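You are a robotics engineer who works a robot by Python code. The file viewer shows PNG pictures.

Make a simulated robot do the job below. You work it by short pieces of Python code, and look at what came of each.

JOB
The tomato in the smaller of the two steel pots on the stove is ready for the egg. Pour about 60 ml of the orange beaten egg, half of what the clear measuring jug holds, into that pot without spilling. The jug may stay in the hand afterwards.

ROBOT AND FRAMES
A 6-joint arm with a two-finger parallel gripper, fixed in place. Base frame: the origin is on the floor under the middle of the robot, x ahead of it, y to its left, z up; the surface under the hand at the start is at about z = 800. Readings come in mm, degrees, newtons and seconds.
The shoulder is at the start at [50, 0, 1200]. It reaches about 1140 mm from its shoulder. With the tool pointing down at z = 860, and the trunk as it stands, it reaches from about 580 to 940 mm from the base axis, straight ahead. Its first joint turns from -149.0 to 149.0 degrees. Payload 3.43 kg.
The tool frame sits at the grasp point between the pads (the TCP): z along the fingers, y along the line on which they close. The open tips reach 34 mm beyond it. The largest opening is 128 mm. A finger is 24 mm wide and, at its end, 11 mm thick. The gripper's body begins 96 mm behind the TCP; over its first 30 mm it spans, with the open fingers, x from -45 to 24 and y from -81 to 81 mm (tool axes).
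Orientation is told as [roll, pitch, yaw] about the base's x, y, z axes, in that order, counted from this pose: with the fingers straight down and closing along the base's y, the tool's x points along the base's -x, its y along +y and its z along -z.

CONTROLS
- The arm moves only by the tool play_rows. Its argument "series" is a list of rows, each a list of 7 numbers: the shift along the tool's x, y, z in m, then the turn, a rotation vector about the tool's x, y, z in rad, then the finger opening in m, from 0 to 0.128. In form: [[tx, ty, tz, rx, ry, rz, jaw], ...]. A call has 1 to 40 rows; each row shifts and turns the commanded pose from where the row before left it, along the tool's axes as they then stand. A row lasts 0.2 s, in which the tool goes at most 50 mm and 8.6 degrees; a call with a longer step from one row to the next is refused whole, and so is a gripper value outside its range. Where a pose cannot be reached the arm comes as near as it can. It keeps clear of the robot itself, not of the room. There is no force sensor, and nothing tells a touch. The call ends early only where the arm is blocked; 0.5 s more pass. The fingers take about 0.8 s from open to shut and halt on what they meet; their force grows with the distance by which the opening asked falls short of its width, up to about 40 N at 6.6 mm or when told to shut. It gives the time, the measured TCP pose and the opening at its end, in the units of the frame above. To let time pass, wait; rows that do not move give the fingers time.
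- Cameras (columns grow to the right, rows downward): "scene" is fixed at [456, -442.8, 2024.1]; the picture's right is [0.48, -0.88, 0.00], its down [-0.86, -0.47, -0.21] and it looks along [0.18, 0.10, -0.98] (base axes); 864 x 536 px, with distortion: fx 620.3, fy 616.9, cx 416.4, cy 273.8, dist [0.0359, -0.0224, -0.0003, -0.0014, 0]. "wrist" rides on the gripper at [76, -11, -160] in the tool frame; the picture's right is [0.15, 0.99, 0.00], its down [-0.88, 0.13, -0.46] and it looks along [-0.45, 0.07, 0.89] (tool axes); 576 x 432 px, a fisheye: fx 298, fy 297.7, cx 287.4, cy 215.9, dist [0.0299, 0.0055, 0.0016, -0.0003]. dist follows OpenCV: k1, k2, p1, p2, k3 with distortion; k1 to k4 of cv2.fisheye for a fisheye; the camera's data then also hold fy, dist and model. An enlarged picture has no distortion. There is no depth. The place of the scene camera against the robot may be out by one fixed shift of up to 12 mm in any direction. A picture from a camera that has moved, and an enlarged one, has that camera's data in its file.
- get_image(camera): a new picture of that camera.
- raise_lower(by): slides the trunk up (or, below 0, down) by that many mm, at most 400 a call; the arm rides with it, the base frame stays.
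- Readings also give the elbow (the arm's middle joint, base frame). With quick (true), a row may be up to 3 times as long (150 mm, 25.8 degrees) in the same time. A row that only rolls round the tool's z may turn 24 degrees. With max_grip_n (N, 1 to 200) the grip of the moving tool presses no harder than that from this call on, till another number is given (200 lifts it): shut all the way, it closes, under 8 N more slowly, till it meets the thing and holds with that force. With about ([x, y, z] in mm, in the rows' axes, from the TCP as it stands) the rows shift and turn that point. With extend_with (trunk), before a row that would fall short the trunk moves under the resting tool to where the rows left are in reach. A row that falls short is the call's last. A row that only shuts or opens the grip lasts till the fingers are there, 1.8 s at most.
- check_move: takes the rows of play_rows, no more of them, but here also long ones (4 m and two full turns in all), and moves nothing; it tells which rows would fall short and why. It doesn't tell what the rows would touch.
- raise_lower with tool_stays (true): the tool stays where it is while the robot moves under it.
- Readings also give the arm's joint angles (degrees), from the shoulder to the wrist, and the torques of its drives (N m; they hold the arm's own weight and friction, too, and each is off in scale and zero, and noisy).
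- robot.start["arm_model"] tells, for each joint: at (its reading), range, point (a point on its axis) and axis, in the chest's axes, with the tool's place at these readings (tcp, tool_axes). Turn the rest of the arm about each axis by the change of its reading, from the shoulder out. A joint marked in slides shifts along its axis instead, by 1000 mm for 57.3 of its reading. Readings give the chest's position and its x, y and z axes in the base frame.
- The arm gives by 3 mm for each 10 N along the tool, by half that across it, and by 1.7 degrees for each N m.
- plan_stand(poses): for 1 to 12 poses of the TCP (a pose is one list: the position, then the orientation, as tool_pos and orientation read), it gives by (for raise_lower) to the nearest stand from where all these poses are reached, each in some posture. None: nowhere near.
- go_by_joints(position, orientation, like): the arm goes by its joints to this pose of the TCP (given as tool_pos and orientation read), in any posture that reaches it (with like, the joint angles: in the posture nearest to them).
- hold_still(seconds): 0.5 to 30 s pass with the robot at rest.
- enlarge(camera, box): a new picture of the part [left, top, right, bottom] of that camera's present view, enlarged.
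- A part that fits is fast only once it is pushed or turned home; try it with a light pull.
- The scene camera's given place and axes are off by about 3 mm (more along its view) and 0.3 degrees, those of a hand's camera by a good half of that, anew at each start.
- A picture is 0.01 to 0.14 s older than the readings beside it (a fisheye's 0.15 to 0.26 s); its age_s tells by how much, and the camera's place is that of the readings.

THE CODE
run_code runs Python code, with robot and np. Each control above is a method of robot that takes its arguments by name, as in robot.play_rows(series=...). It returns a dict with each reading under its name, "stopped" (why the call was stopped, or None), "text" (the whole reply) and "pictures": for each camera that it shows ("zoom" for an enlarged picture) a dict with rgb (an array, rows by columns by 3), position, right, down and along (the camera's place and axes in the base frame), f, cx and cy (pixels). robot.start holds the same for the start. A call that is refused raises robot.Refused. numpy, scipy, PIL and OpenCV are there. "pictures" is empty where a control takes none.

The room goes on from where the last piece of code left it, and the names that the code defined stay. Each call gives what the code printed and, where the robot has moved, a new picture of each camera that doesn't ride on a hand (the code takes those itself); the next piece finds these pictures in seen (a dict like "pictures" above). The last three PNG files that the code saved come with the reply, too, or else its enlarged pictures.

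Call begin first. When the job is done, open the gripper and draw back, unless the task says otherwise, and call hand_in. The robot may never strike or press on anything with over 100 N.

Request:
begin()

```text
The code runs in /workdir/runs/start0.
clock: 0.0
tool_pos: [820.0, 55.8, 1104.0]
orientation: [0.0, 0.1, -0.1]
finger_gap: 127.9
joint angles: [-4.1, 101.0, 0.0, 15.3, 0.0, -101.0, 4.1]
joint torques: [1.43, 28.97, 0.66, 4.18, 0.14, 0.01, -0.29]
elbow: [722.5, 46.9, 1329.8]
trunk travel left (down, up): [-675.0, 35.0]
chest position: [0.0, -0.3, 1199.8]
chest axes: [[1.0, 0.0002, 0.0], [-0.0002, 1.0, 0.0], [0.0, 0.0, 1.0]]
at 0 s; pictures: scene
```

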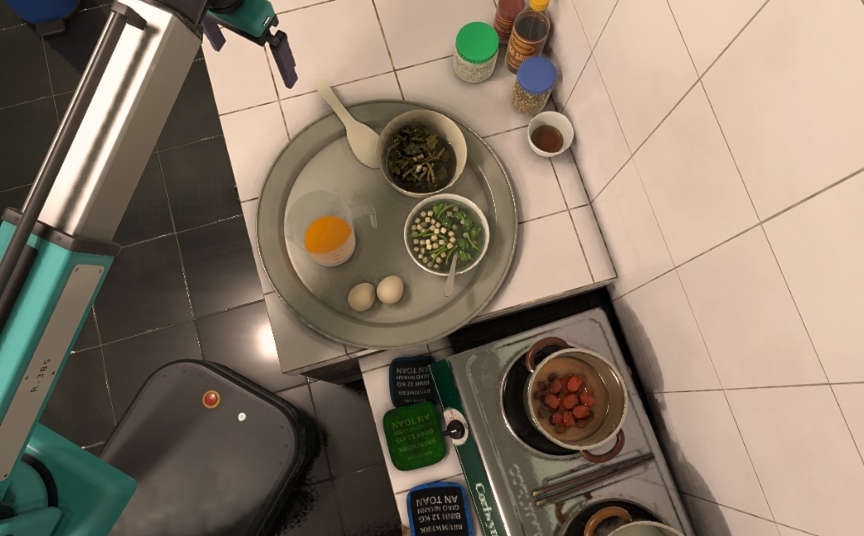

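```python
import json
print({k:v for k,v in robot.start.items() if k not in('pictures',)})
from PIL import Image
def save(p,name):
    Image.fromarray(p['rgb']).save(name)
r=robot.enlarge(camera='scene',box=[270,160,410,290]); zj=r['pictures']['zoom']; save(zj,'jug.png')
print({k:v for k,v in zj.items() if k!='rgb'}, zj['rgb'].shape)
r=robot.enlarge(camera='scene',box=[470,310,680,490]); zp=r['pictures']['zoom']; save(zp,'pot.png')
r=robot.get_image(camera='wrist'); w=r['pictures']['wrist']; save(w,'w.png')
print({k:v for k,v in w.items() if k!='rgb'})
print({k:v for k,v in robot.start['pictures']['scene'].items() if k!='rgb'})
```

```text
{'stopped': None, 'text': 'clock: 0.0\ntool_pos: [820.0, 55.8, 1104.0]\norientation: [0.0, 0.1, -0.1]\nfinger_gap: 127.9\njoint angles: [-4.1, 101.0, 0.0, 15.3, 0.0, -101.0, 4.1]\njoint torques: [1.43, 28.97, 0.66, 4.18, 0.14, 0.01, -0.29]\nelbow: [722.5, 46.9, 1329.8]\ntrunk travel left (down, up): [-675.0, 35.0]\nchest position: [0.0, -0.3, 1199.8]\nchest axes: [[1.0, 0.0002, 0.0], [-0.0002, 1.0, 0.0], [0.0, 0.0, 1.0]]', 'clock': 0.0, 'tool_pos': [820.0, 55.8, 1104.0], 'orientation': [0.0, 0.1, -0.1], 'finger_gap': 127.9, 'joint angles': [-4.1, 101.0, 0.0, 15.3, 0.0, -101.0, 4.1], 'joint torques': [1.43, 28.97, 0.66, 4.18, 0.14, 0.01, -0.29], 'elbow': [722.5, 46.9, 1329.8], 'trunk travel left (down, up)': [-675.0, 35.0], 'chest position': [0.0, -0.3, 1199.8], 'chest axes': [[1.0, 0.0002, 0.0], [-0.0002, 1.0, 0.0], [0.0, 0.0, 1.0]], 'arm_model': {'at': [-4.11, 101.0, 0.0, 15.26, 0.0, -101.0, 4.09], 'range': [[-147.0, 147.0], [38.0, 138.0], [0.0, 0.0], [0.0, 22.0], [-164.0, 164.0], [-115.0, 115.0], [-172.0, 172.0]], 'point': [[50.0, 0.0, -129.8], [50.1, 0.0, 0.2], [441.7, 28.1, 76.5], [722.1, 48.2, 131.1], [722.1, 48.2, 131.1], [820.0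, 55.2, 150.2], [820.0, 55.2, 85.2]], 'axis': [[0.0, 0.0, -1.0], [0.0716, -0.9974, 0.0], [0.0, 0.0, 0.0], [0.9791, 0.0703, 0.1908], [0.9791, 0.0703, 0.1908], [0.0716, -0.9974, 0.0], [-0.0001, 0.0, -1.0]], 'slides': [False, False, False, True, False, False, False], 'tcp': [820.0, 55.2, -95.8], 'tool_axes': [[-1.0, -0.0002, 0.0001], [-0.0002, 1.0, 0.0], [-0.0001, 0.0, -1.0]]}}
{'position': array([ 456. , -442.8, 2024.1]), 'right': array([ 0.4803, -0.8771,  0.    ]), 'down': array([-0.8575, -0.4696, -0.2102]), 'along': array([ 0.1844,  0.101 , -0.9777]), 'f': 2555.2, 'cx': 745.6, 'cy': 470.5, 'age_s': 0.084} (538, 864, 3)
{'position': array([ 743.8,   44.6, 1263.2]), 'right': array([-0.1467,  0.9892, -0.0011]), 'down': array([0.8805, 0.1311, 0.4557]), 'along': array([ 0.4509,  0.0658, -0.8901]), 'f': 298.0, 'cx': 287.4, 'cy': 215.9, 'fy': 297.7, 'dist': array([ 0.0299,  0.0055,  0.0016, -0.0003]), 'model': 'fisheye', 'age_s': 0.244}
{'position': array([ 456. , -442.8, 2024.1]), 'right': array([ 0.4803, -0.8771,  0.    ]), 'down': array([-0.8575, -0.4696, -0.2102]), 'along': array([ 0.1844,  0.101 , -0.9777]), 'f': 620.3, 'cx': 416.4, 'cy': 273.8, 'fy': 616.9, 'dist': array([ 0.0359, -0.0224, -0.0003, -0.0014,  0.    ]), 'model': 'radial', 'age_s': 0.084}
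at 0 s; pictures: jug.png, pot.png, w.png
```

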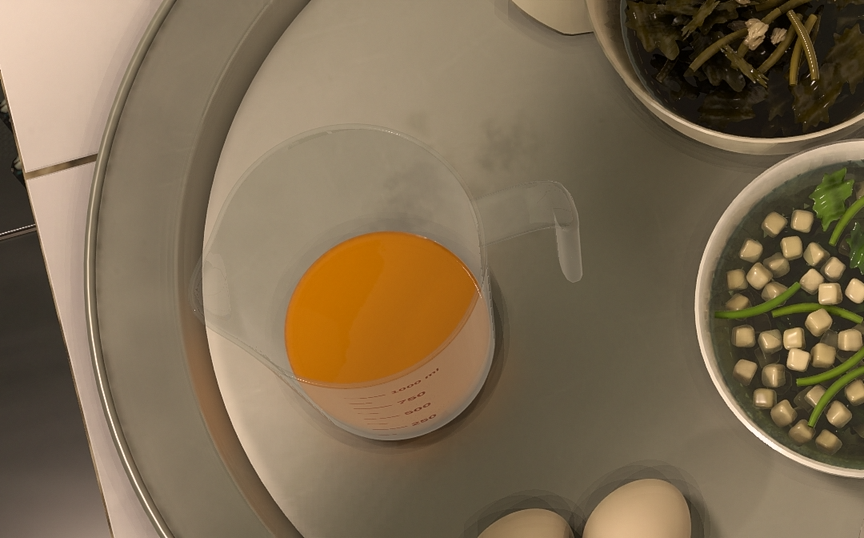

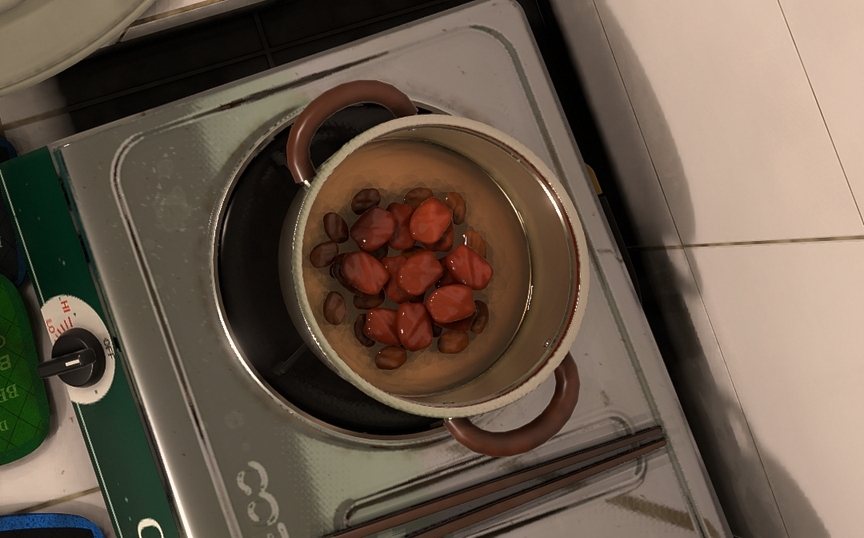

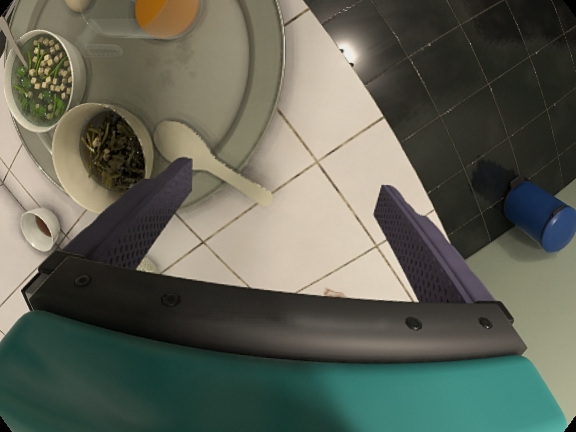

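```python
import cv2
from scipy.spatial.transform import Rotation as Rot
from scipy.optimize import least_squares
np.set_printoptions(precision=1,suppress=True)
def Rm(p): return np.array([p['right'],p['down'],p['along']],float)
def K(p): return np.array([[p['f'],0,p['cx']],[0,p.get('fy',p['f']),p['cy']],[0,0,1.]])
def ray(p,u,v):
    pt=np.array([[[u,v]]],float)
    if p.get('model')=='fisheye': x,y=cv2.fisheye.undistortPoints(pt,K(p),np.array(p['dist'],float))[0,0]
    elif 'dist' in p: x,y=cv2.undistortPoints(pt,K(p),np.array(p['dist'],float))[0,0]
    else: x,y=(u-p['cx'])/p['f'],(v-p['cy'])/p['f']
    d=Rm(p).T@np.array([x,y,1.]); return d/np.linalg.norm(d)
def atz(p,u,v,z):
    d=ray(p,u,v); o=np.array(p['position'],float); return o+d*(z-o[2])/d[2]
def proj(p,X):
    X=np.atleast_2d(np.array(X,float)); c=(X-np.array(p['position']))@Rm(p).T
    if p.get('model')=='fisheye': return cv2.fisheye.projectPoints(c[None],np.zeros(3),np.zeros(3),K(p),np.array(p['dist'],float))[0][0]
    return cv2.projectPoints(c,np.zeros(3),np.zeros(3),K(p),np.array(p.get('dist',np.zeros(5)),float))[0][:,0]
def tri(obs):
    A=np.zeros((3,3));b=np.zeros(3)
    for p,u,v in obs:
        d=ray(p,u,v);M=np.eye(3)-np.outer(d,d);A+=M;b+=M@np.array(p['position'])
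    X=np.linalg.solve(A,b)
    return X,[np.round(proj(p,X)[0]-[u,v],1) for p,u,v in obs]
s0=robot.start['pictures']['scene']
for z in (800,850,900,950):
    print(z,'jug base',atz(zj,393,345,z),'rim',atz(zj,343,255,z),'spout',atz(zj,192,300,z),'handle',atz(zj,555,200,z),'pot',atz(zp,440,265,z))
print('egg',tri([(s0,389,290),(w,78,0)]))
print('spoon end',tri([(s0,319,82),(w,269,203)]))
print('sauce',tri([(s0,550,133),(w,41,229)]))
print('fingers',tri([(s0,291,85),(w,183,160)]))
print('egg liquid',tri([(s0,328,235),(w,165,8)]))
for n,uv in dict(c1=(280,372),c2=(616,281),c3=(203,42),c4=(606,283),st=(432,363),st2=(603,309)).items(): print(n,atz(s0,*uv,800))
```

```text
800 jug base [ 658.8 -132.7  800. ] rim [686.9 -87.3 800. ] spout [630.7 -33.3 800. ] handle [ 762.7 -165.9  800. ] pot [ 619. -708.  800.]
850 jug base [ 650.5 -145.3  850. ] rim [ 677.4 -101.8  850. ] spout [623.6 -50.  850. ] handle [ 750.1 -177.2  850. ] pot [ 612.3 -697.2  850. ]
900 jug base [ 642.2 -158.   900. ] rim [ 668.  -116.3  900. ] spout [616.5 -66.8 900. ] handle [ 737.6 -188.5  900. ] pot [ 605.7 -686.4  900. ]
950 jug base [ 633.9 -170.7  950. ] rim [ 658.6 -130.9  950. ] spout [609.3 -83.5 950. ] handle [ 725.1 -199.8  950. ] pot [ 599.  -675.5  950. ]
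egg (array([ 633.2, -291.7,  835.7]), [array([ 3.1, -2.5]), array([ 2.1, -4.5])])
spoon end (array([931. ,  44.3, 863.1]), [array([-0.2,  0.8]), array([-0. ,  1.1])])
sauce (array([1061.9, -419. ,  849.1]), [array([-0.6,  1.8]), array([0.1, 1.8])])
fingers (array([ 807.6,  -13.6, 1089.8]), [array([-1.4,  2.7]), array([-1.4,  7.6])])
egg liquid (array([ 664.1, -133.1,  851.2]), [array([ 0.7, -0.5]), array([ 0.6, -1.1])])
c1 [ 387.  -178.1  800. ]
c2 [ 866.4 -675.2  800. ]
c3 [918.9 339.3 800. ]
c4 [ 853.1 -659.4  800. ]
st [ 544.1 -429.4  800. ]
st2 [ 802.  -676.7  800. ]
at 0 s; pictures: none, as the robot has not moved
```

```python
R0=np.diag([-1.,1,-1])
def o2R(o): return Rot.from_euler('xyz',o,degrees=True).as_matrix()@R0
def R2o(R): return Rot.from_matrix(R@R0).as_euler('xyz',degrees=True)
S={'r':robot.start,'jaw':0.128}
def cur(): return np.array(S['r']['tool_pos'],float),o2R(S['r']['orientation'])
def rows_from(poses,p=None,R=None,jaw=None):
    if p is None: p,R=cur()
    jaw=S['jaw'] if jaw is None else jaw
    rows=[]
    for q,Q in poses:
        rows.append([*(R.T@(q-p)/1000),*Rot.from_matrix(R.T@Q).as_rotvec(),jaw]); p,R=q,Q
    return [[float(x) for x in r] for r in rows]
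def line(p,R,q,Q,step=35,ang=6,ease=True):
    q=np.array(q,float);rv=Rot.from_matrix(R.T@Q).as_rotvec()
    n=max(np.linalg.norm(q-p)/step,np.degrees(np.linalg.norm(rv))/ang)
    n=int(np.ceil(n*(1.57 if ease else 1))); n=max(n,1)
    ts=np.arange(1,n+1)/n
    if ease: ts=(1-np.cos(np.pi*ts))/2
    return [(p+(q-p)*t,R@Rot.from_rotvec(rv*t).as_matrix()) for t in ts]
def show(r):
    print('t',r['clock'],'pos',r['tool_pos'],'ori',r['orientation'],'gap',r['finger_gap'],'J',r['joint angles'],'stopped',r['stopped'])
def play(rows,**kw):
    for i in range(0,len(rows),40):
        r=robot.play_rows(series=rows[i:i+40],**kw); S['r']=r
        if r['stopped']: print(r['text']); break
    show(r); return r
def move(q,Q=None,step=35,ang=6,**kw):
    p,R=cur()
    if Q is None: Q=R
    return play(rows_from(line(p,R,q,Q,step,ang)),**kw)
def check(q,Q):
    p,R=cur(); rows=rows_from(line(p,R,q,Q,45,8,False)); r=robot.check_move(series=rows); print(r['text']); return r
def wpic(name=None):
    p=robot.get_image(camera='wrist')['pictures']['wrist']
    if name: save(p,name)
    return p
def zoom(cam,box,name=None):
    p=robot.enlarge(camera=cam,box=[int(b) for b in box])['pictures']['zoom']
    if name: save(p,name)
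    return p
def zoomat(cam,p,X,hw,name=None):
    u,v=proj(p,X)[0]; H,W=p['rgb'].shape[:2]; hh=hw*H/W
    u=np.clip(u,hw,W-hw); v=np.clip(v,hh,H-hh)
    return zoom(cam,[u-hw,v-hh,u+hw,v+hh],name)
Q=o2R([0,0,0])
check([800,-135,1104],Q)
move([800,-135,1104],Q)
robot.hold_still(seconds=0.5)
w1=wpic('w1.png'); z1=zoomat('wrist',w1,[675,-150,910],110,'z1.png')
print({k:v for k,v in z1.items() if k!='rgb'}, z1['rgb'].shape)
```

```text
every row is in reach
t 2.2 pos [803.0, -136.3, 1105.0] ori [0.1, 0.1, -0.1] gap 127.9 J [10.3, 101.2, 0.0, 14.8, 0.1, -101.2, -10.3] stopped None
{'position': array([ 726.2, -146.6, 1264.7]), 'right': array([-0.1,  1. , -0. ]), 'down': array([0.9, 0.1, 0.5]), 'along': array([ 0.5,  0.1, -0.9]), 'f': 620.7, 'cx': 277.4, 'cy': 625.2, 'age_s': 0.244} (576, 576, 3)
at 3 s; pictures: scene, w1.png, z1.png
```

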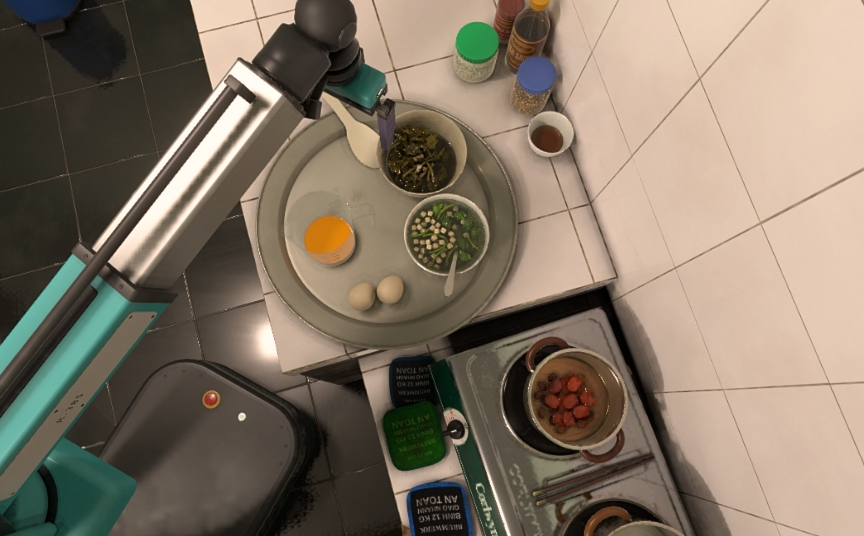

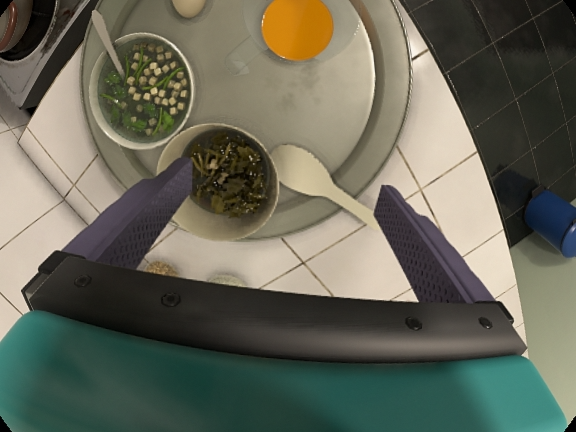

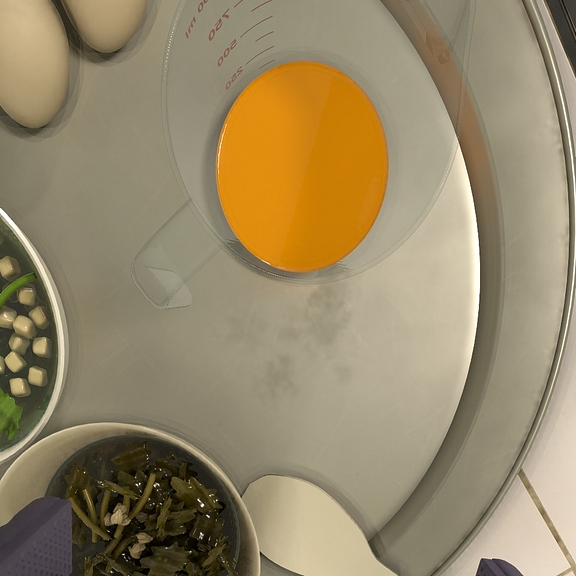

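```python
r=robot.hold_still(seconds=0.5); S['r']=r; show(r)
CAM=np.array([76,-11,-160.])
def look(X,az,el,dist,off=8):
    # camera at azimuth az/elevation el from X; tool z is 'off' deg from the line of sight
    a,e=np.radians(az),np.radians(el)
    c=np.array(X)+dist*np.array([np.cos(a)*np.cos(e),np.sin(a)*np.cos(e),np.sin(e)])
    Q=Rot.from_euler('z',az+180,degrees=True).as_matrix()@Rot.from_euler('y',-(90-el-off),degrees=True).as_matrix()@R0
    return c-Q@CAM,Q
JC=[662,-138,900]
for az,el,d in [(225,40,350),(215,35,350),(100,35,350),(180,90,300)]:
    q,Q=look(JC,az,el,d); print(az,el,q,R2o(Q),'wrist',q-246*Q[:,2], np.linalg.norm(q-246*Q[:,2]-[50,0,1200])); check(q,Q)
```

```text
t 3.2 pos [802.9, -136.2, 1104.9] ori [0.0, 0.1, -0.1] gap 127.9 J [10.2, 101.2, 0.0, 14.8, 0.0, -101.2, -10.3] stopped None
225 40 [ 580.3 -204.2 1056.9] [ -0. -42.  45.] wrist [ 463.9 -320.6 1239.7] 525.0116869906875
every row is in reach
215 35 [ 559.1 -196.6 1047.2] [  0. -47.  35.] wrist [ 411.8 -299.8 1215. ] 470.07862336231165
would fall short: row 6, 7, 8 (row 6: joint 3 at its end (1 is at the shoulder); short by 8.0 mm and 2.0 degrees; the last pose is in reach with the trunk moved by -250.0 mm; with extend_with the robot looks for a place from which the rows are in reach)
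100 35 [ 652.4  -20.  1047.2] [ -0. -47. -80.] wrist [ 621.1  157.2 1215. ] 592.5428146792997
every row is in reach
180 90 [ 715. -127. 1031.] [-0.  8. -0.] wrist [ 749.2 -127.  1274.6] 714.5723295273027
would fall short: row 3 (row 3: the arm would meet the robot's body; short by 23.0 mm and 2.0 degrees; no clear posture reaches the last pose from here; it does with the tool turned by [11.0, -11.0, -1.0] degrees about the base axes; with extend_with the robot looks for a place from which the rows are in reach)
at 3 s; pictures: scene
```

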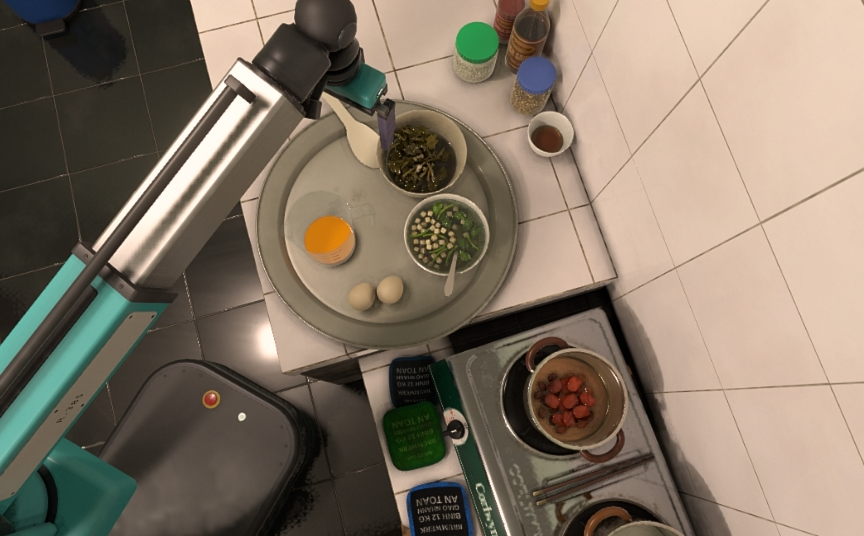

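```python
print('handle root a',tri([(zj,487,243),(z1,190,199)]))
print('handle root b',tri([(zj,474,202),(z1,224,243)]))
print('handle corner',tri([(zj,553,182),(z1,163,307)]))
print('liquid centre',tri([(zj,385,324),(z1,302,164)]))
za=zoom('scene',[278,180,388,275],'za.png')
```

```text
handle root a (array([ 691.8, -187. ,  961.7]), [array([ 2.4, -0.9]), array([ 1.9, -2.1])])
handle root b (array([ 705.2, -172.1,  960.3]), [array([ 1.4, -0.6]), array([ 1.1, -1.1])])
handle corner (array([ 732.2, -196.5,  953.8]), [array([ 2.9, -1.9]), array([ 1.9, -2.9])])
liquid centre (array([ 656.5, -142.2,  863.8]), [array([ 4.8, -0.6]), array([ 3.8, -2.5])])
at 3 s; pictures: za.png
```

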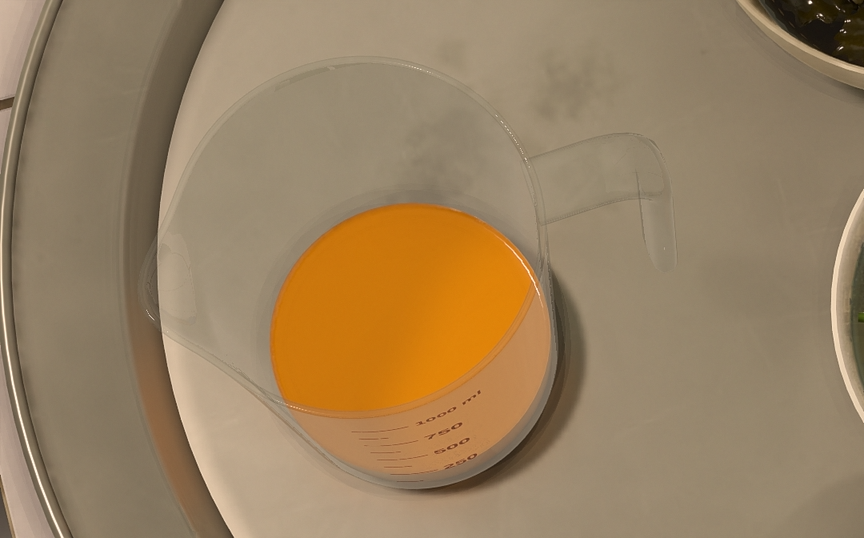

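```python
JC=[658,-140,910]
q,Q=look(JC,228,42,360); print(q,R2o(Q)); check(q,Q)
move(q,Q); S['r']=robot.hold_still(seconds=0.5)
w2=wpic('w2.png'); z2=zoomat('wrist',w2,[663,-145,915],95,'z2.png')
```

```text
[ 578.6 -211.8 1077.2] [  0. -40.  48.]
every row is in reach
t 6.9 pos [575.3, -212.0, 1074.6] ori [-0.1, -40.4, 48.0] gap 127.9 J [38.2, 96.8, 0.0, 1.0, 40.2, -92.6, -82.8] stopped None
at 7 s; pictures: scene, w2.png, z2.png
```

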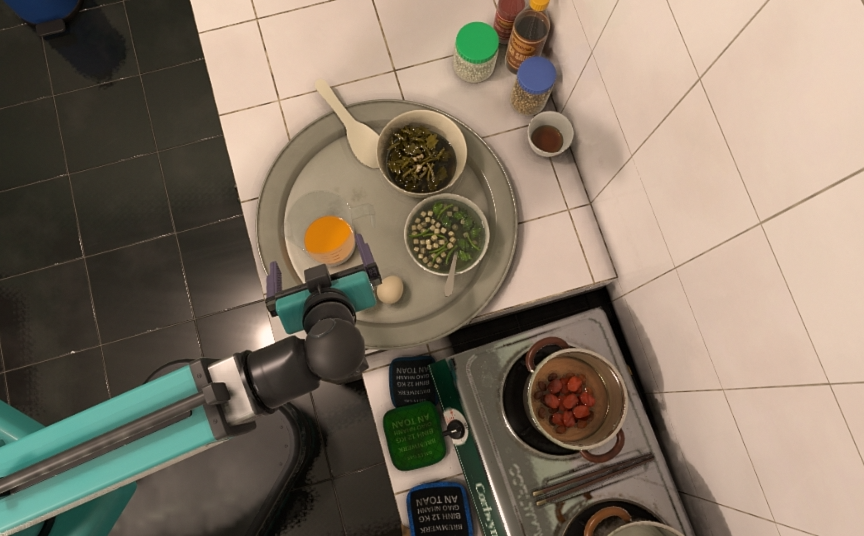

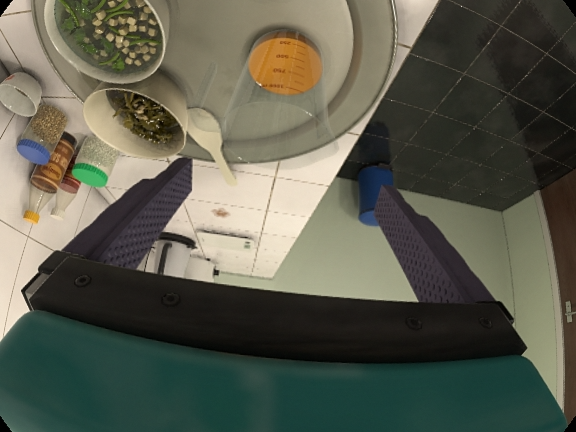

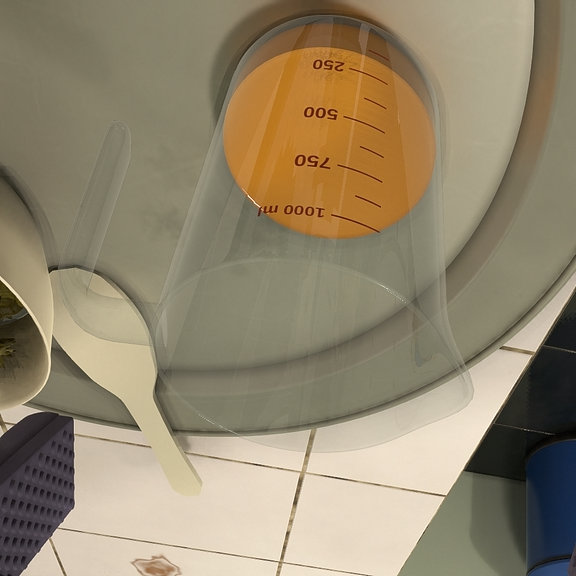

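```python
print({k:v for k,v in z2.items() if k!='rgb'})
z2a=zoom('wrist',[195,45,295,145],'z2a.png')
z2b=zoom('wrist',[255,70,355,170],'z2b.png')
z2c=zoom('wrist',[235,15,335,115],'z2c.png')
```

```text
{'position': array([ 475.8, -339.4, 1147.4]), 'right': array([-0.8,  0.6, -0.1]), 'down': array([0.2, 0.4, 0.9]), 'along': array([ 0.6,  0.7, -0.4]), 'f': 786.1, 'cx': 334.5, 'cy': 574.9, 'age_s': 0.238}
at 7 s; pictures: z2a.png, z2b.png, z2c.png
```

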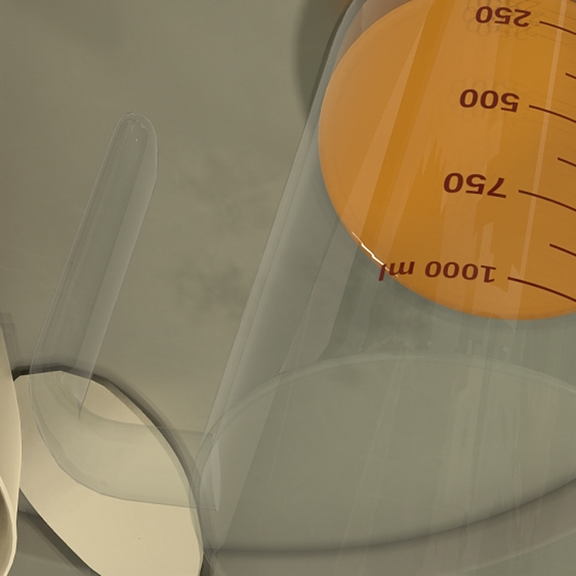

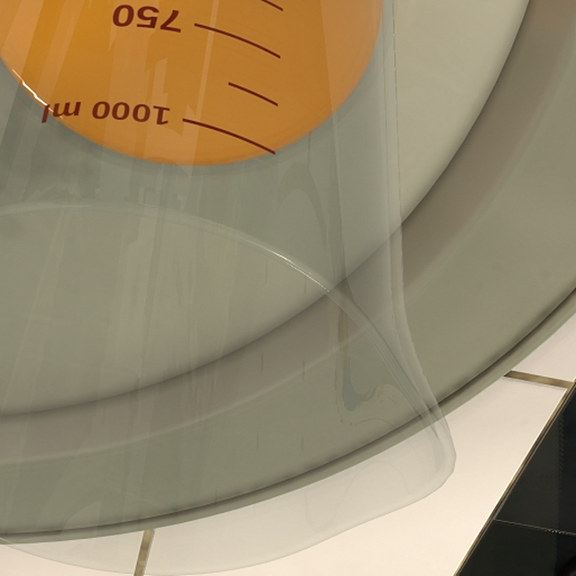

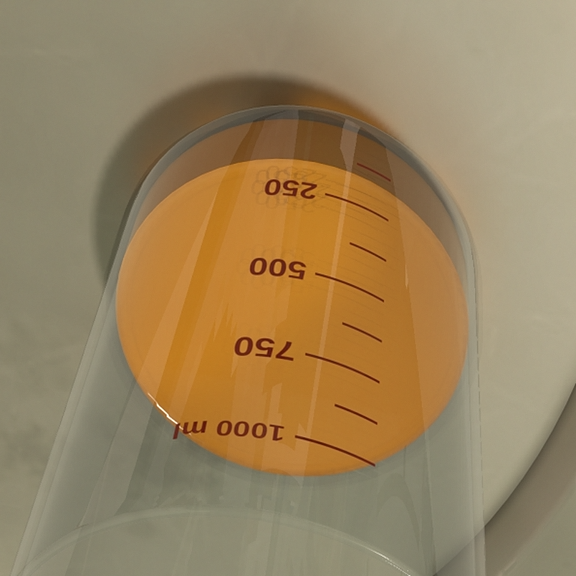

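```python
np.set_printoptions(precision=2,suppress=True)
# near-top view
q,Q=look(JC,180,72,350); print(q,R2o(Q)); check(q,Q)
move(q,Q); S['r']=robot.hold_still(seconds=0.5)
w3=wpic(); z3=zoomat('wrist',w3,[665,-147,950],100,'z3.png')
q,Q=look(JC,105,40,360); print(q,R2o(Q)); check(q,Q)
move(q,Q); S['r']=robot.hold_still(seconds=0.5)
w4=wpic('w4.png'); z4=zoomat('wrist',w4,[663,-145,915],85,'z4.png')
```

```text
[ 652.47 -129.   1098.5 ] [  0. -10.  -0.]
every row is in reach
t 10.8 pos [653.7, -128.7, 1098.7] ori [-0.2, -10.0, -0.1] gap 127.9 J [12.9, 103.7, 0.0, 4.2, 2.0, -94.0, -12.6] stopped None
[ 639.58  -28.74 1073.35] [  0. -42. -75.]
every row is in reach
t 16.1 pos [639.2, -27.2, 1072.8] ori [-0.2, -42.0, -74.7] gap 127.9 J [-13.4, 95.7, 0.0, 2.5, -42.0, -93.2, 84.8] stopped None
at 17 s; pictures: scene, z3.png, w4.png, z4.png
```

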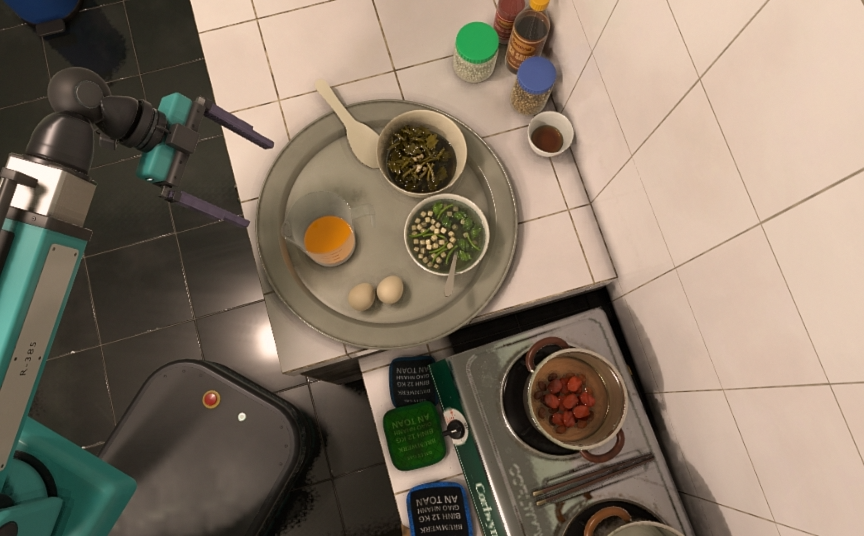

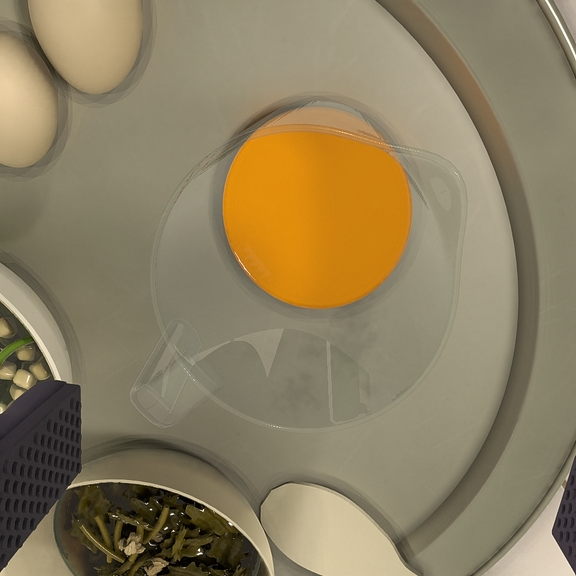

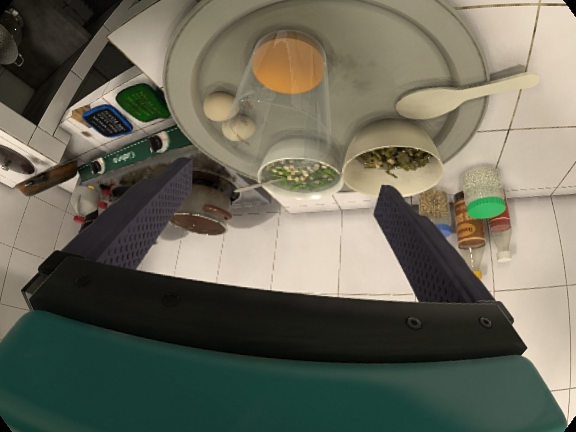

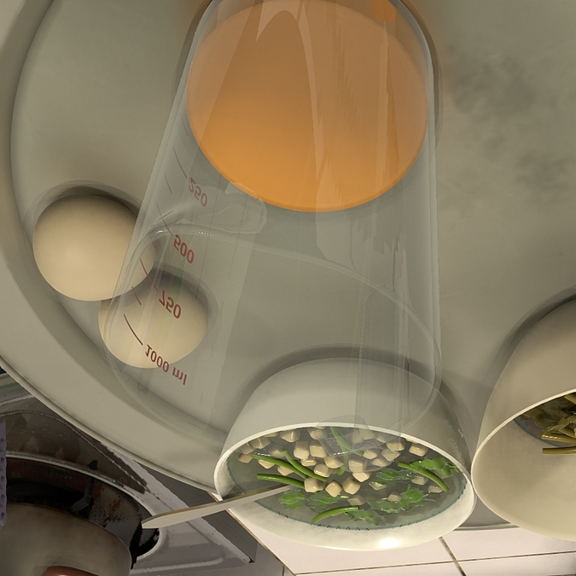

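```python
def orange(p,smin=120):
    h=cv2.cvtColor(p['rgb'],cv2.COLOR_RGB2HSV)
    m=((h[...,0]>10)&(h[...,0]<22)&(h[...,1]>smin)&(h[...,2]>150)).astype(np.uint8)
    m=cv2.morphologyEx(m,cv2.MORPH_CLOSE,np.ones((7,7)))
    c=max(cv2.findContours(m,cv2.RETR_EXTERNAL,cv2.CHAIN_APPROX_NONE)[0],key=cv2.contourArea)
    return c[:,0].astype(float)
def fitcirc(obs,x0,fixz=None):
    D=[(np.array(p['position']),np.array([ray(p,*uv) for uv in pts])) for p,pts in obs]
    def res(x):
        z=x[2] if fixz is None else fixz
        out=[]
        for o,d in D:
            P=o+d*((z-o[2])/d[:,2])[:,None]; out.append(np.hypot(P[:,0]-x[0],P[:,1]-x[1])-x[3])
        return np.concatenate(out)
    s=least_squares(res,x0,loss='soft_l1',f_scale=0.5); return s.x,np.std(res(s.x)),np.median(abs(res(s.x)))
obs=[(p,orange(p,s)[::8]) for p,s in((z1,150),(z2c,120),(z3,150),(z4,110))]
xl,*e=fitcirc(obs,[658,-140,855,48]); print(xl,e)
for o in obs+[(za,orange(za,150)[::8])]: print(fitcirc([o],xl,xl[2]))
rim=[(z3,[(152,265),(178,188),(230,142),(300,124),(452,330),(410,388),(350,420),(300,429),(240,417),(190,382),(160,325)]),
     (z2,[(156,335),(190,277),(230,262),(280,257),(340,266),(380,285),(200,416),(250,441),(310,452),(165,375)]),
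     (z1,[(163,100),(175,160),(200,215),(260,268),(310,281),(370,266),(420,214),(170,30)])]
xr,*e=fitcirc(rim,[658,-140,975,60]); print(xr,e)
print('1000 end', tri([(z2c,296,437),(z4,142,342)]), tri([(z2c,375,465),(z4,124,313)]))
print('1000 end', tri([(z2c,296,437),(za,408,427)]))
print('spout',tri([(z3,461,174),(z2,472,398),(za,142,297)]),tri([(z3,461,174),(z2,472,398)]))
def enh(p,name,scale=1.5,pts=None):
    g=cv2.resize(p['rgb'],None,fx=scale,fy=scale,interpolation=cv2.INTER_CUBIC)
    l=cv2.cvtColor(g,cv2.COLOR_RGB2LAB); l[...,0]=cv2.createCLAHE(4,(8,8)).apply(l[...,0]); g=cv2.cvtColor(l,cv2.COLOR_LAB2RGB)
    if pts is not None:
        for u,v in proj(p,pts):
            if abs(u)<5000 and abs(v)<5000: cv2.circle(g,(int(round((u+.5)*scale-.5)),int(round((v+.5)*scale-.5))),1,(255,0,255),-1)
    Image.fromarray(g).save(name)
def circ(x,n=72): 
    t=np.linspace(0,2*np.pi,n,endpoint=False); return np.c_[x[0]+x[3]*np.cos(t),x[1]+x[3]*np.sin(t),np.full(n,x[2])]
P=np.vstack([circ(xl),circ(xr)])
enh(z2,'e2.png',pts=P);enh(z3,'e3.png',pts=P);enh(z4,'e4.png',pts=P)
```

```text
[ 657.91 -144.23  818.95   50.08] [np.float64(1.8571163623715636), np.float64(0.44564544961883)]
(array([ 654.34, -143.27,  818.95,   50.19]), np.float64(0.18044618368500095), np.float64(0.12847371384329165))
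(array([ 658.09, -144.39,  818.95,   50.13]), np.float64(0.20280853852515857), np.float64(0.12403661482415984))
(array([ 660.29, -144.71,  819.02,   49.57]), np.float64(1.8683759323440865), np.float64(0.5816437707941944))
(array([ 657.61, -144.  ,  818.94,   49.91]), np.float64(0.6087766201984572), np.float64(0.3053815718227497))
(array([ 664.6 , -125.06,  818.95,   44.73]), np.float64(4.267721292218573), np.float64(2.946276781731214))
[ 655.97 -144.55  947.35   60.07] [np.float64(1.6779151311715907), np.float64(1.209202724309641)]
1000 end (array([ 614.29, -184.76,  921.26]), [array([ 1.5, -1. ]), array([0.8, 0.7])]) (array([ 603.93, -169.92,  921.43]), [array([ 0.4, -0.3]), array([0.3, 0.2])])
1000 end (array([ 622.16, -170.91,  905.33]), [array([15.6,  4.6]), array([11.1, -2.7])])
spout (array([607.88, -87.3 , 941.16]), [array([14. ,  8.4]), array([-0.2,  3.6]), array([15., 17.])]) (array([605.02, -93.44, 944.24]), [array([ 0.6, -0.9]), array([-0.9,  0.1])])
at 17 s; pictures: e2.png, e3.png, e4.png
```

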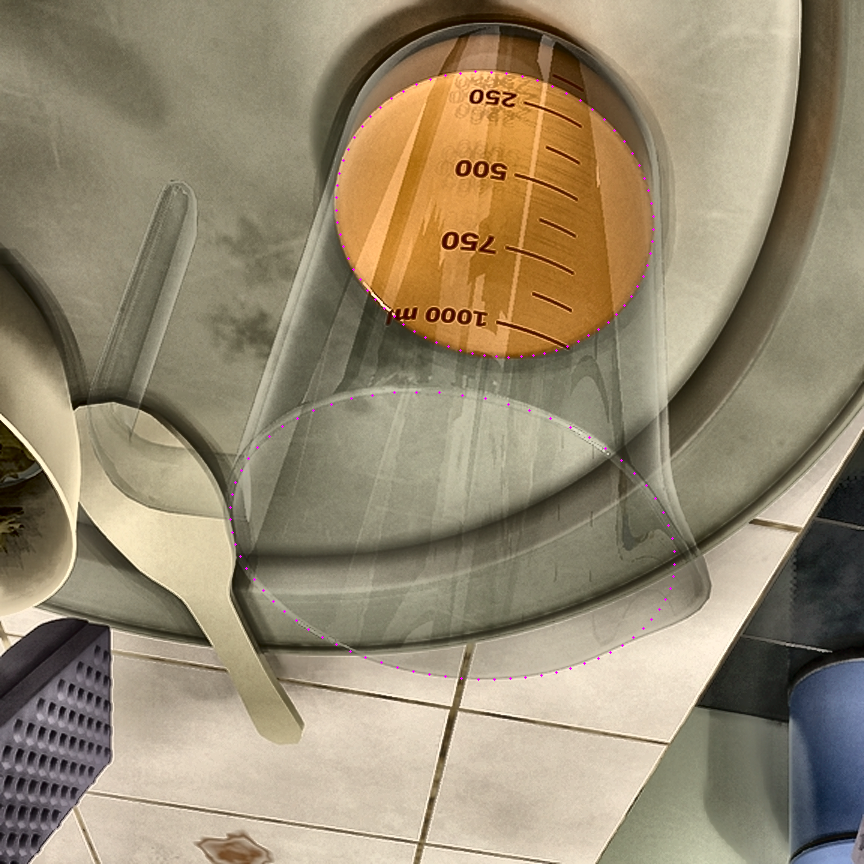

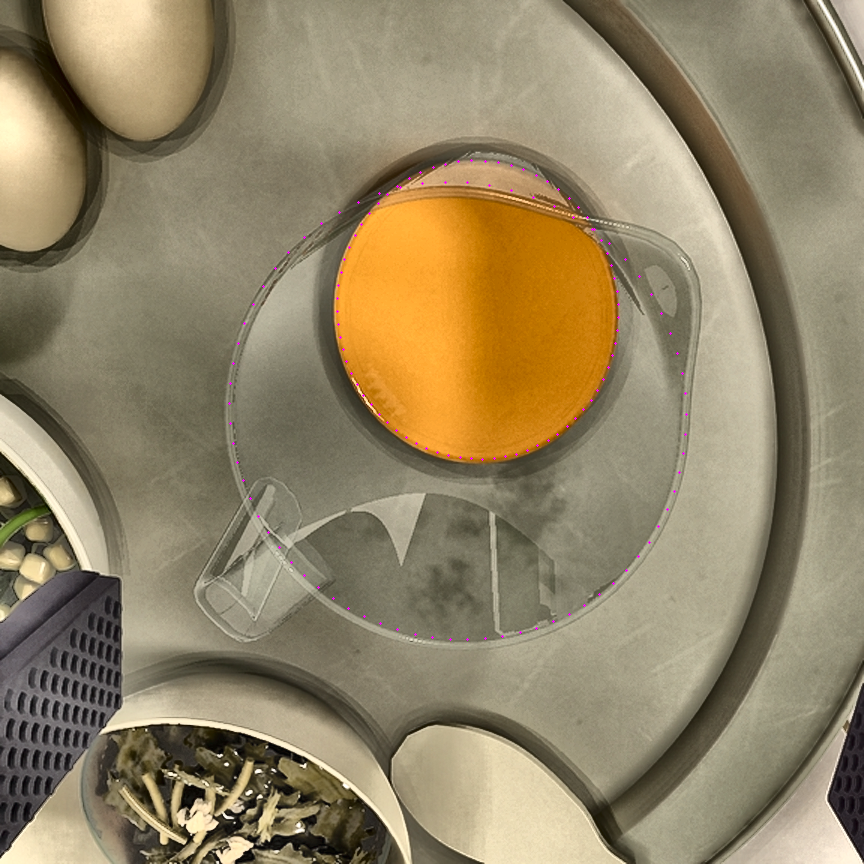

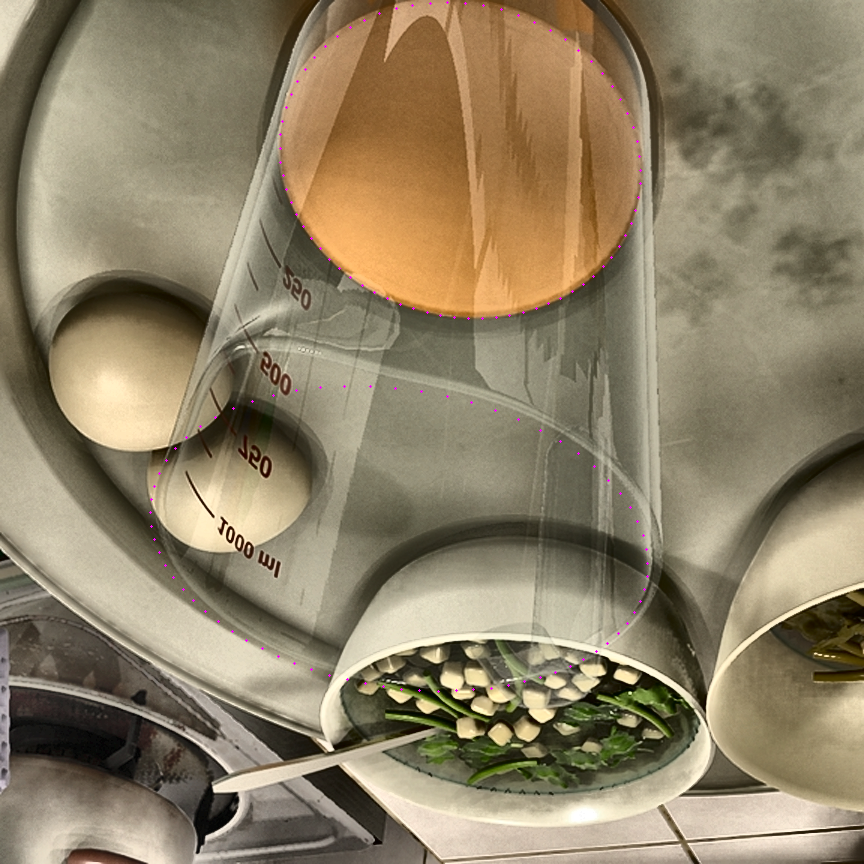

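```python
move([640,-120,1150],o2R([0,-25,-50]))
q,Q=look([603,-695,900],135,55,430); print(q,R2o(Q)); check(q,Q)
move(q,Q); S['r']=robot.hold_still(seconds=0.5)
w5=wpic('w5.png'); z5=zoomat('wrist',w5,[603,-695,880],85,'z5.png')
```

```text
t 18.5 pos [640.1, -120.3, 1150.1] ori [0.1, -25.4, -49.7] gap 127.9 J [4.5, 108.3, 0.0, 1.8, -17.5, -89.9, 42.4] stopped None
[ 535.62 -612.07 1144.18] [  0. -27. -45.]
every row is in reach
t 23.6 pos [531.7, -612.3, 1143.8] ori [0.0, -26.5, -45.1] gap 127.9 J [52.9, 103.8, 0.0, 9.7, 3.5, -77.5, -7.7] stopped None
at 24 s; pictures: scene, w5.png, z5.png
```

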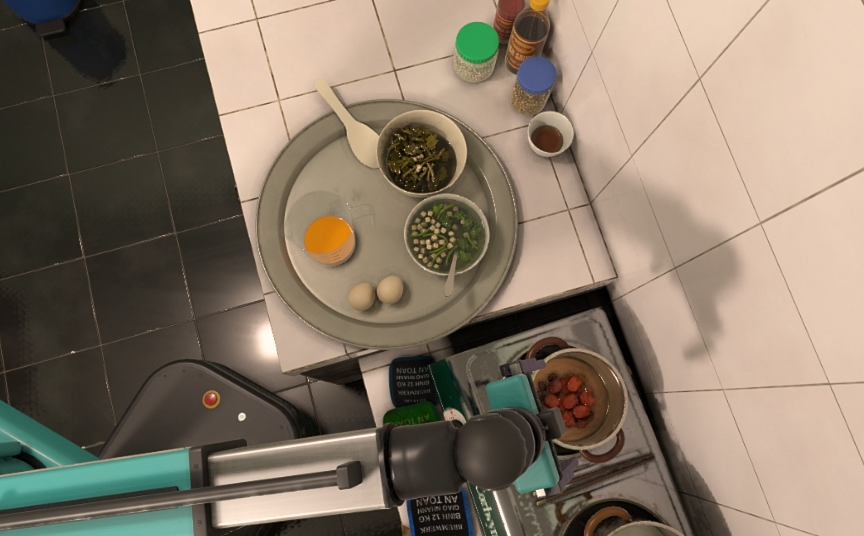

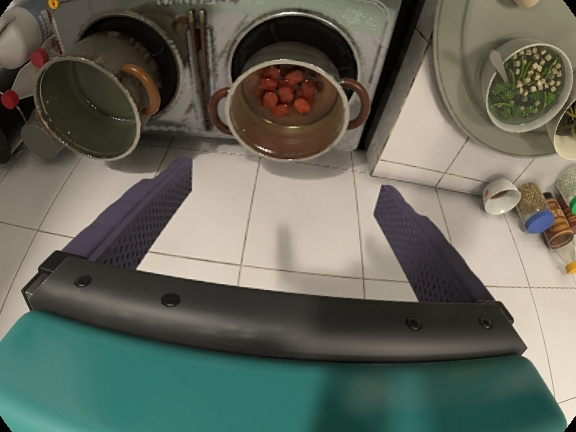

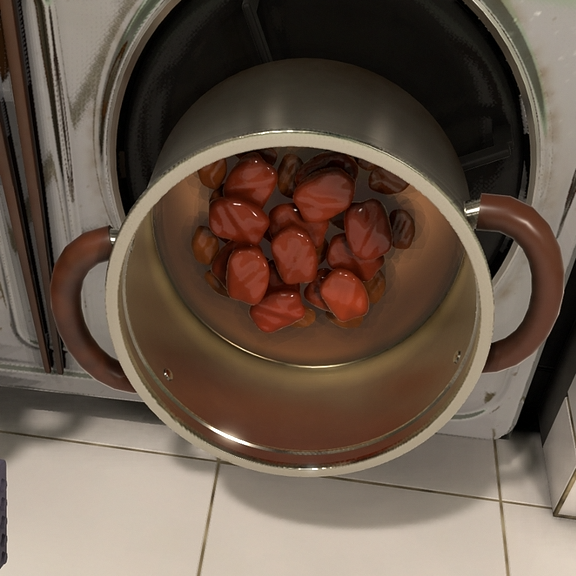

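```python
q,Q=look([603,-695,900],85,55,430); print(q,R2o(Q)); check(q,Q)
move(q,Q); S['r']=robot.hold_still(seconds=0.5)
w6=wpic('w6.png'); z6=zoomat('wrist',w6,[603,-695,890],85,'z6.png')
z6b=zoomat('wrist',w6,[420,-930,900],80,'z6b.png')
```

```text
[ 623.22 -590.08 1144.18] [  0. -27. -95.]
every row is in reach
t 27.4 pos [623.0, -590.0, 1143.7] ori [0.2, -27.2, -95.1] gap 127.9 J [39.3, 102.2, 0.0, 14.4, -22.1, -86.2, 54.0] stopped None
at 28 s; pictures: scene, w6.png, z6.png, z6b.png
```

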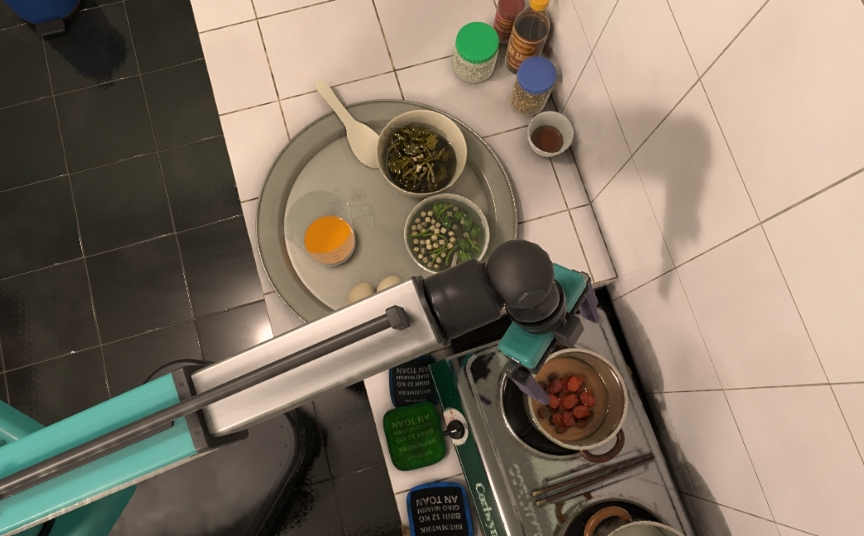

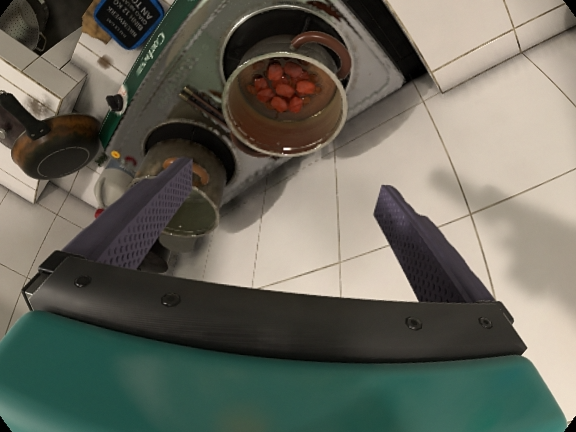

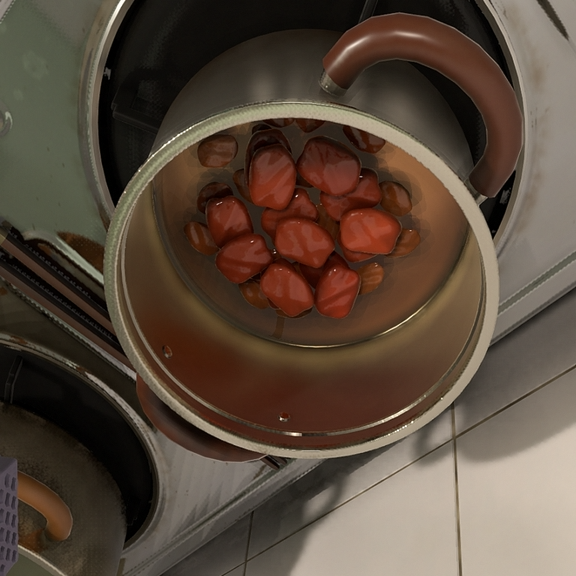

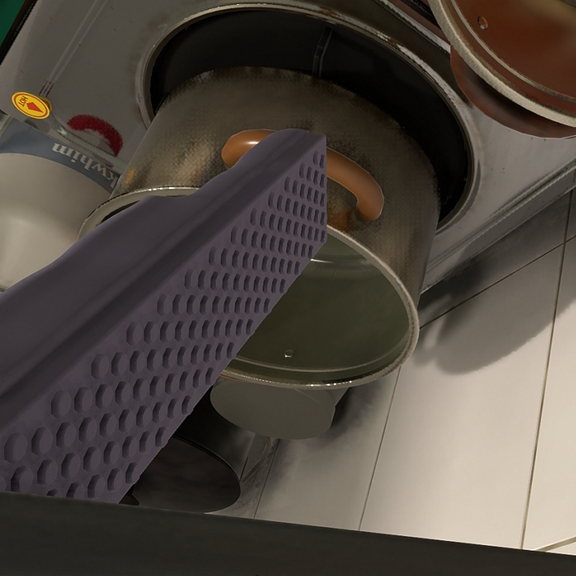

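```python
po=[(z5,[(106,285),(125,216),(200,152),(300,131),(400,160),(470,232),(495,310),(472,388),(400,453),(310,476),(220,459),(140,393)]),
    (z6,[(104,265),(130,185),(210,118),(300,102),(400,124),(470,192),(499,285),(472,376),(400,440),(310,458),(220,440),(140,376)])]
xp,*e=fitcirc(po,[603,-695,900,85]); print('pot',xp,e)
for o in po+[(zp,[(293,250),(320,168),(420,114),(530,150),(589,270),(550,375),(450,418),(340,375)])]: print(fitcirc([o],xp,xp[2]))
bo=[(w5,[(35,95),(45,65),(75,55),(110,72),(135,105),(141,135),(115,160),(75,152),(45,123)]),(z6b,[(82,228),(110,196),(150,187),(380,260),(410,300),(419,335),(400,368),(340,388),(260,383)])]
xb,*e=fitcirc(bo,[420,-930,930,100]); print('big',xb,e)
print('wall',tri([(z5,218,461),(z6,251,512)]),tri([(z5,499,499),(z6,455,437)]),tri([(w5,366,203),(w6,341,178)]),tri([(w5,371,175),(w6,441,92),(s0,616,280)]))
print('tomato',tri([(z5,294,255),(z6,304,242)]))
print('handle',tri([(z5,561,270),(z6,450,27)]))
enh(z6,'e6.png',pts=circ(xp)); enh(z5,'e5.png',pts=circ(xp)); enh(w5,'ew5.png',pts=circ(xb))
```

```text
pot [ 606.72 -692.28  893.04   89.58] [np.float64(0.7854305219039441), np.float64(0.33308055341788645)]
(array([ 606.95, -692.92,  893.12,   89.81]), np.float64(0.6263569872907262), np.float64(0.46174558664777976))
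(array([ 606.56, -691.86,  893.05,   89.42]), np.float64(0.6544127778996855), np.float64(0.352099330932397))
(array([ 607.29, -687.29,  903.05,   89.5 ]), np.float64(0.566576598293856), np.float64(0.16069277527287085))
big [ 387.08 -920.37  919.12  101.73] [np.float64(1.3770172184794554), np.float64(0.3685337503178161)]
wall (array([ 591.81, -717.28,  987.96]), [array([-5.5, 14.2]), array([ -3.8, -14.3])]) (array([ 657.45, -630.79, 1017.74]), [array([-14.9,  41.1]), array([-16.5, -49.2])]) (array([ 659.64, -619.47, 1067.78]), [array([-4.2, 13.1]), array([ -5.2, -16.3])]) (array([ 866.95, -672.92,  805.73]), [array([ 0.3, -0.5]), array([-0.3,  0.8]), array([-0.1, -0.4])])
tomato (array([ 603.83, -698.43,  824.15]), [array([ 0.1, -0.4]), array([0.1, 0.6])])
handle (array([ 657.02, -581.73,  876.7 ]), [array([ 2.2, -3. ]), array([0.7, 5. ])])
at 28 s; pictures: e6.png, e5.png, ew5.png
```

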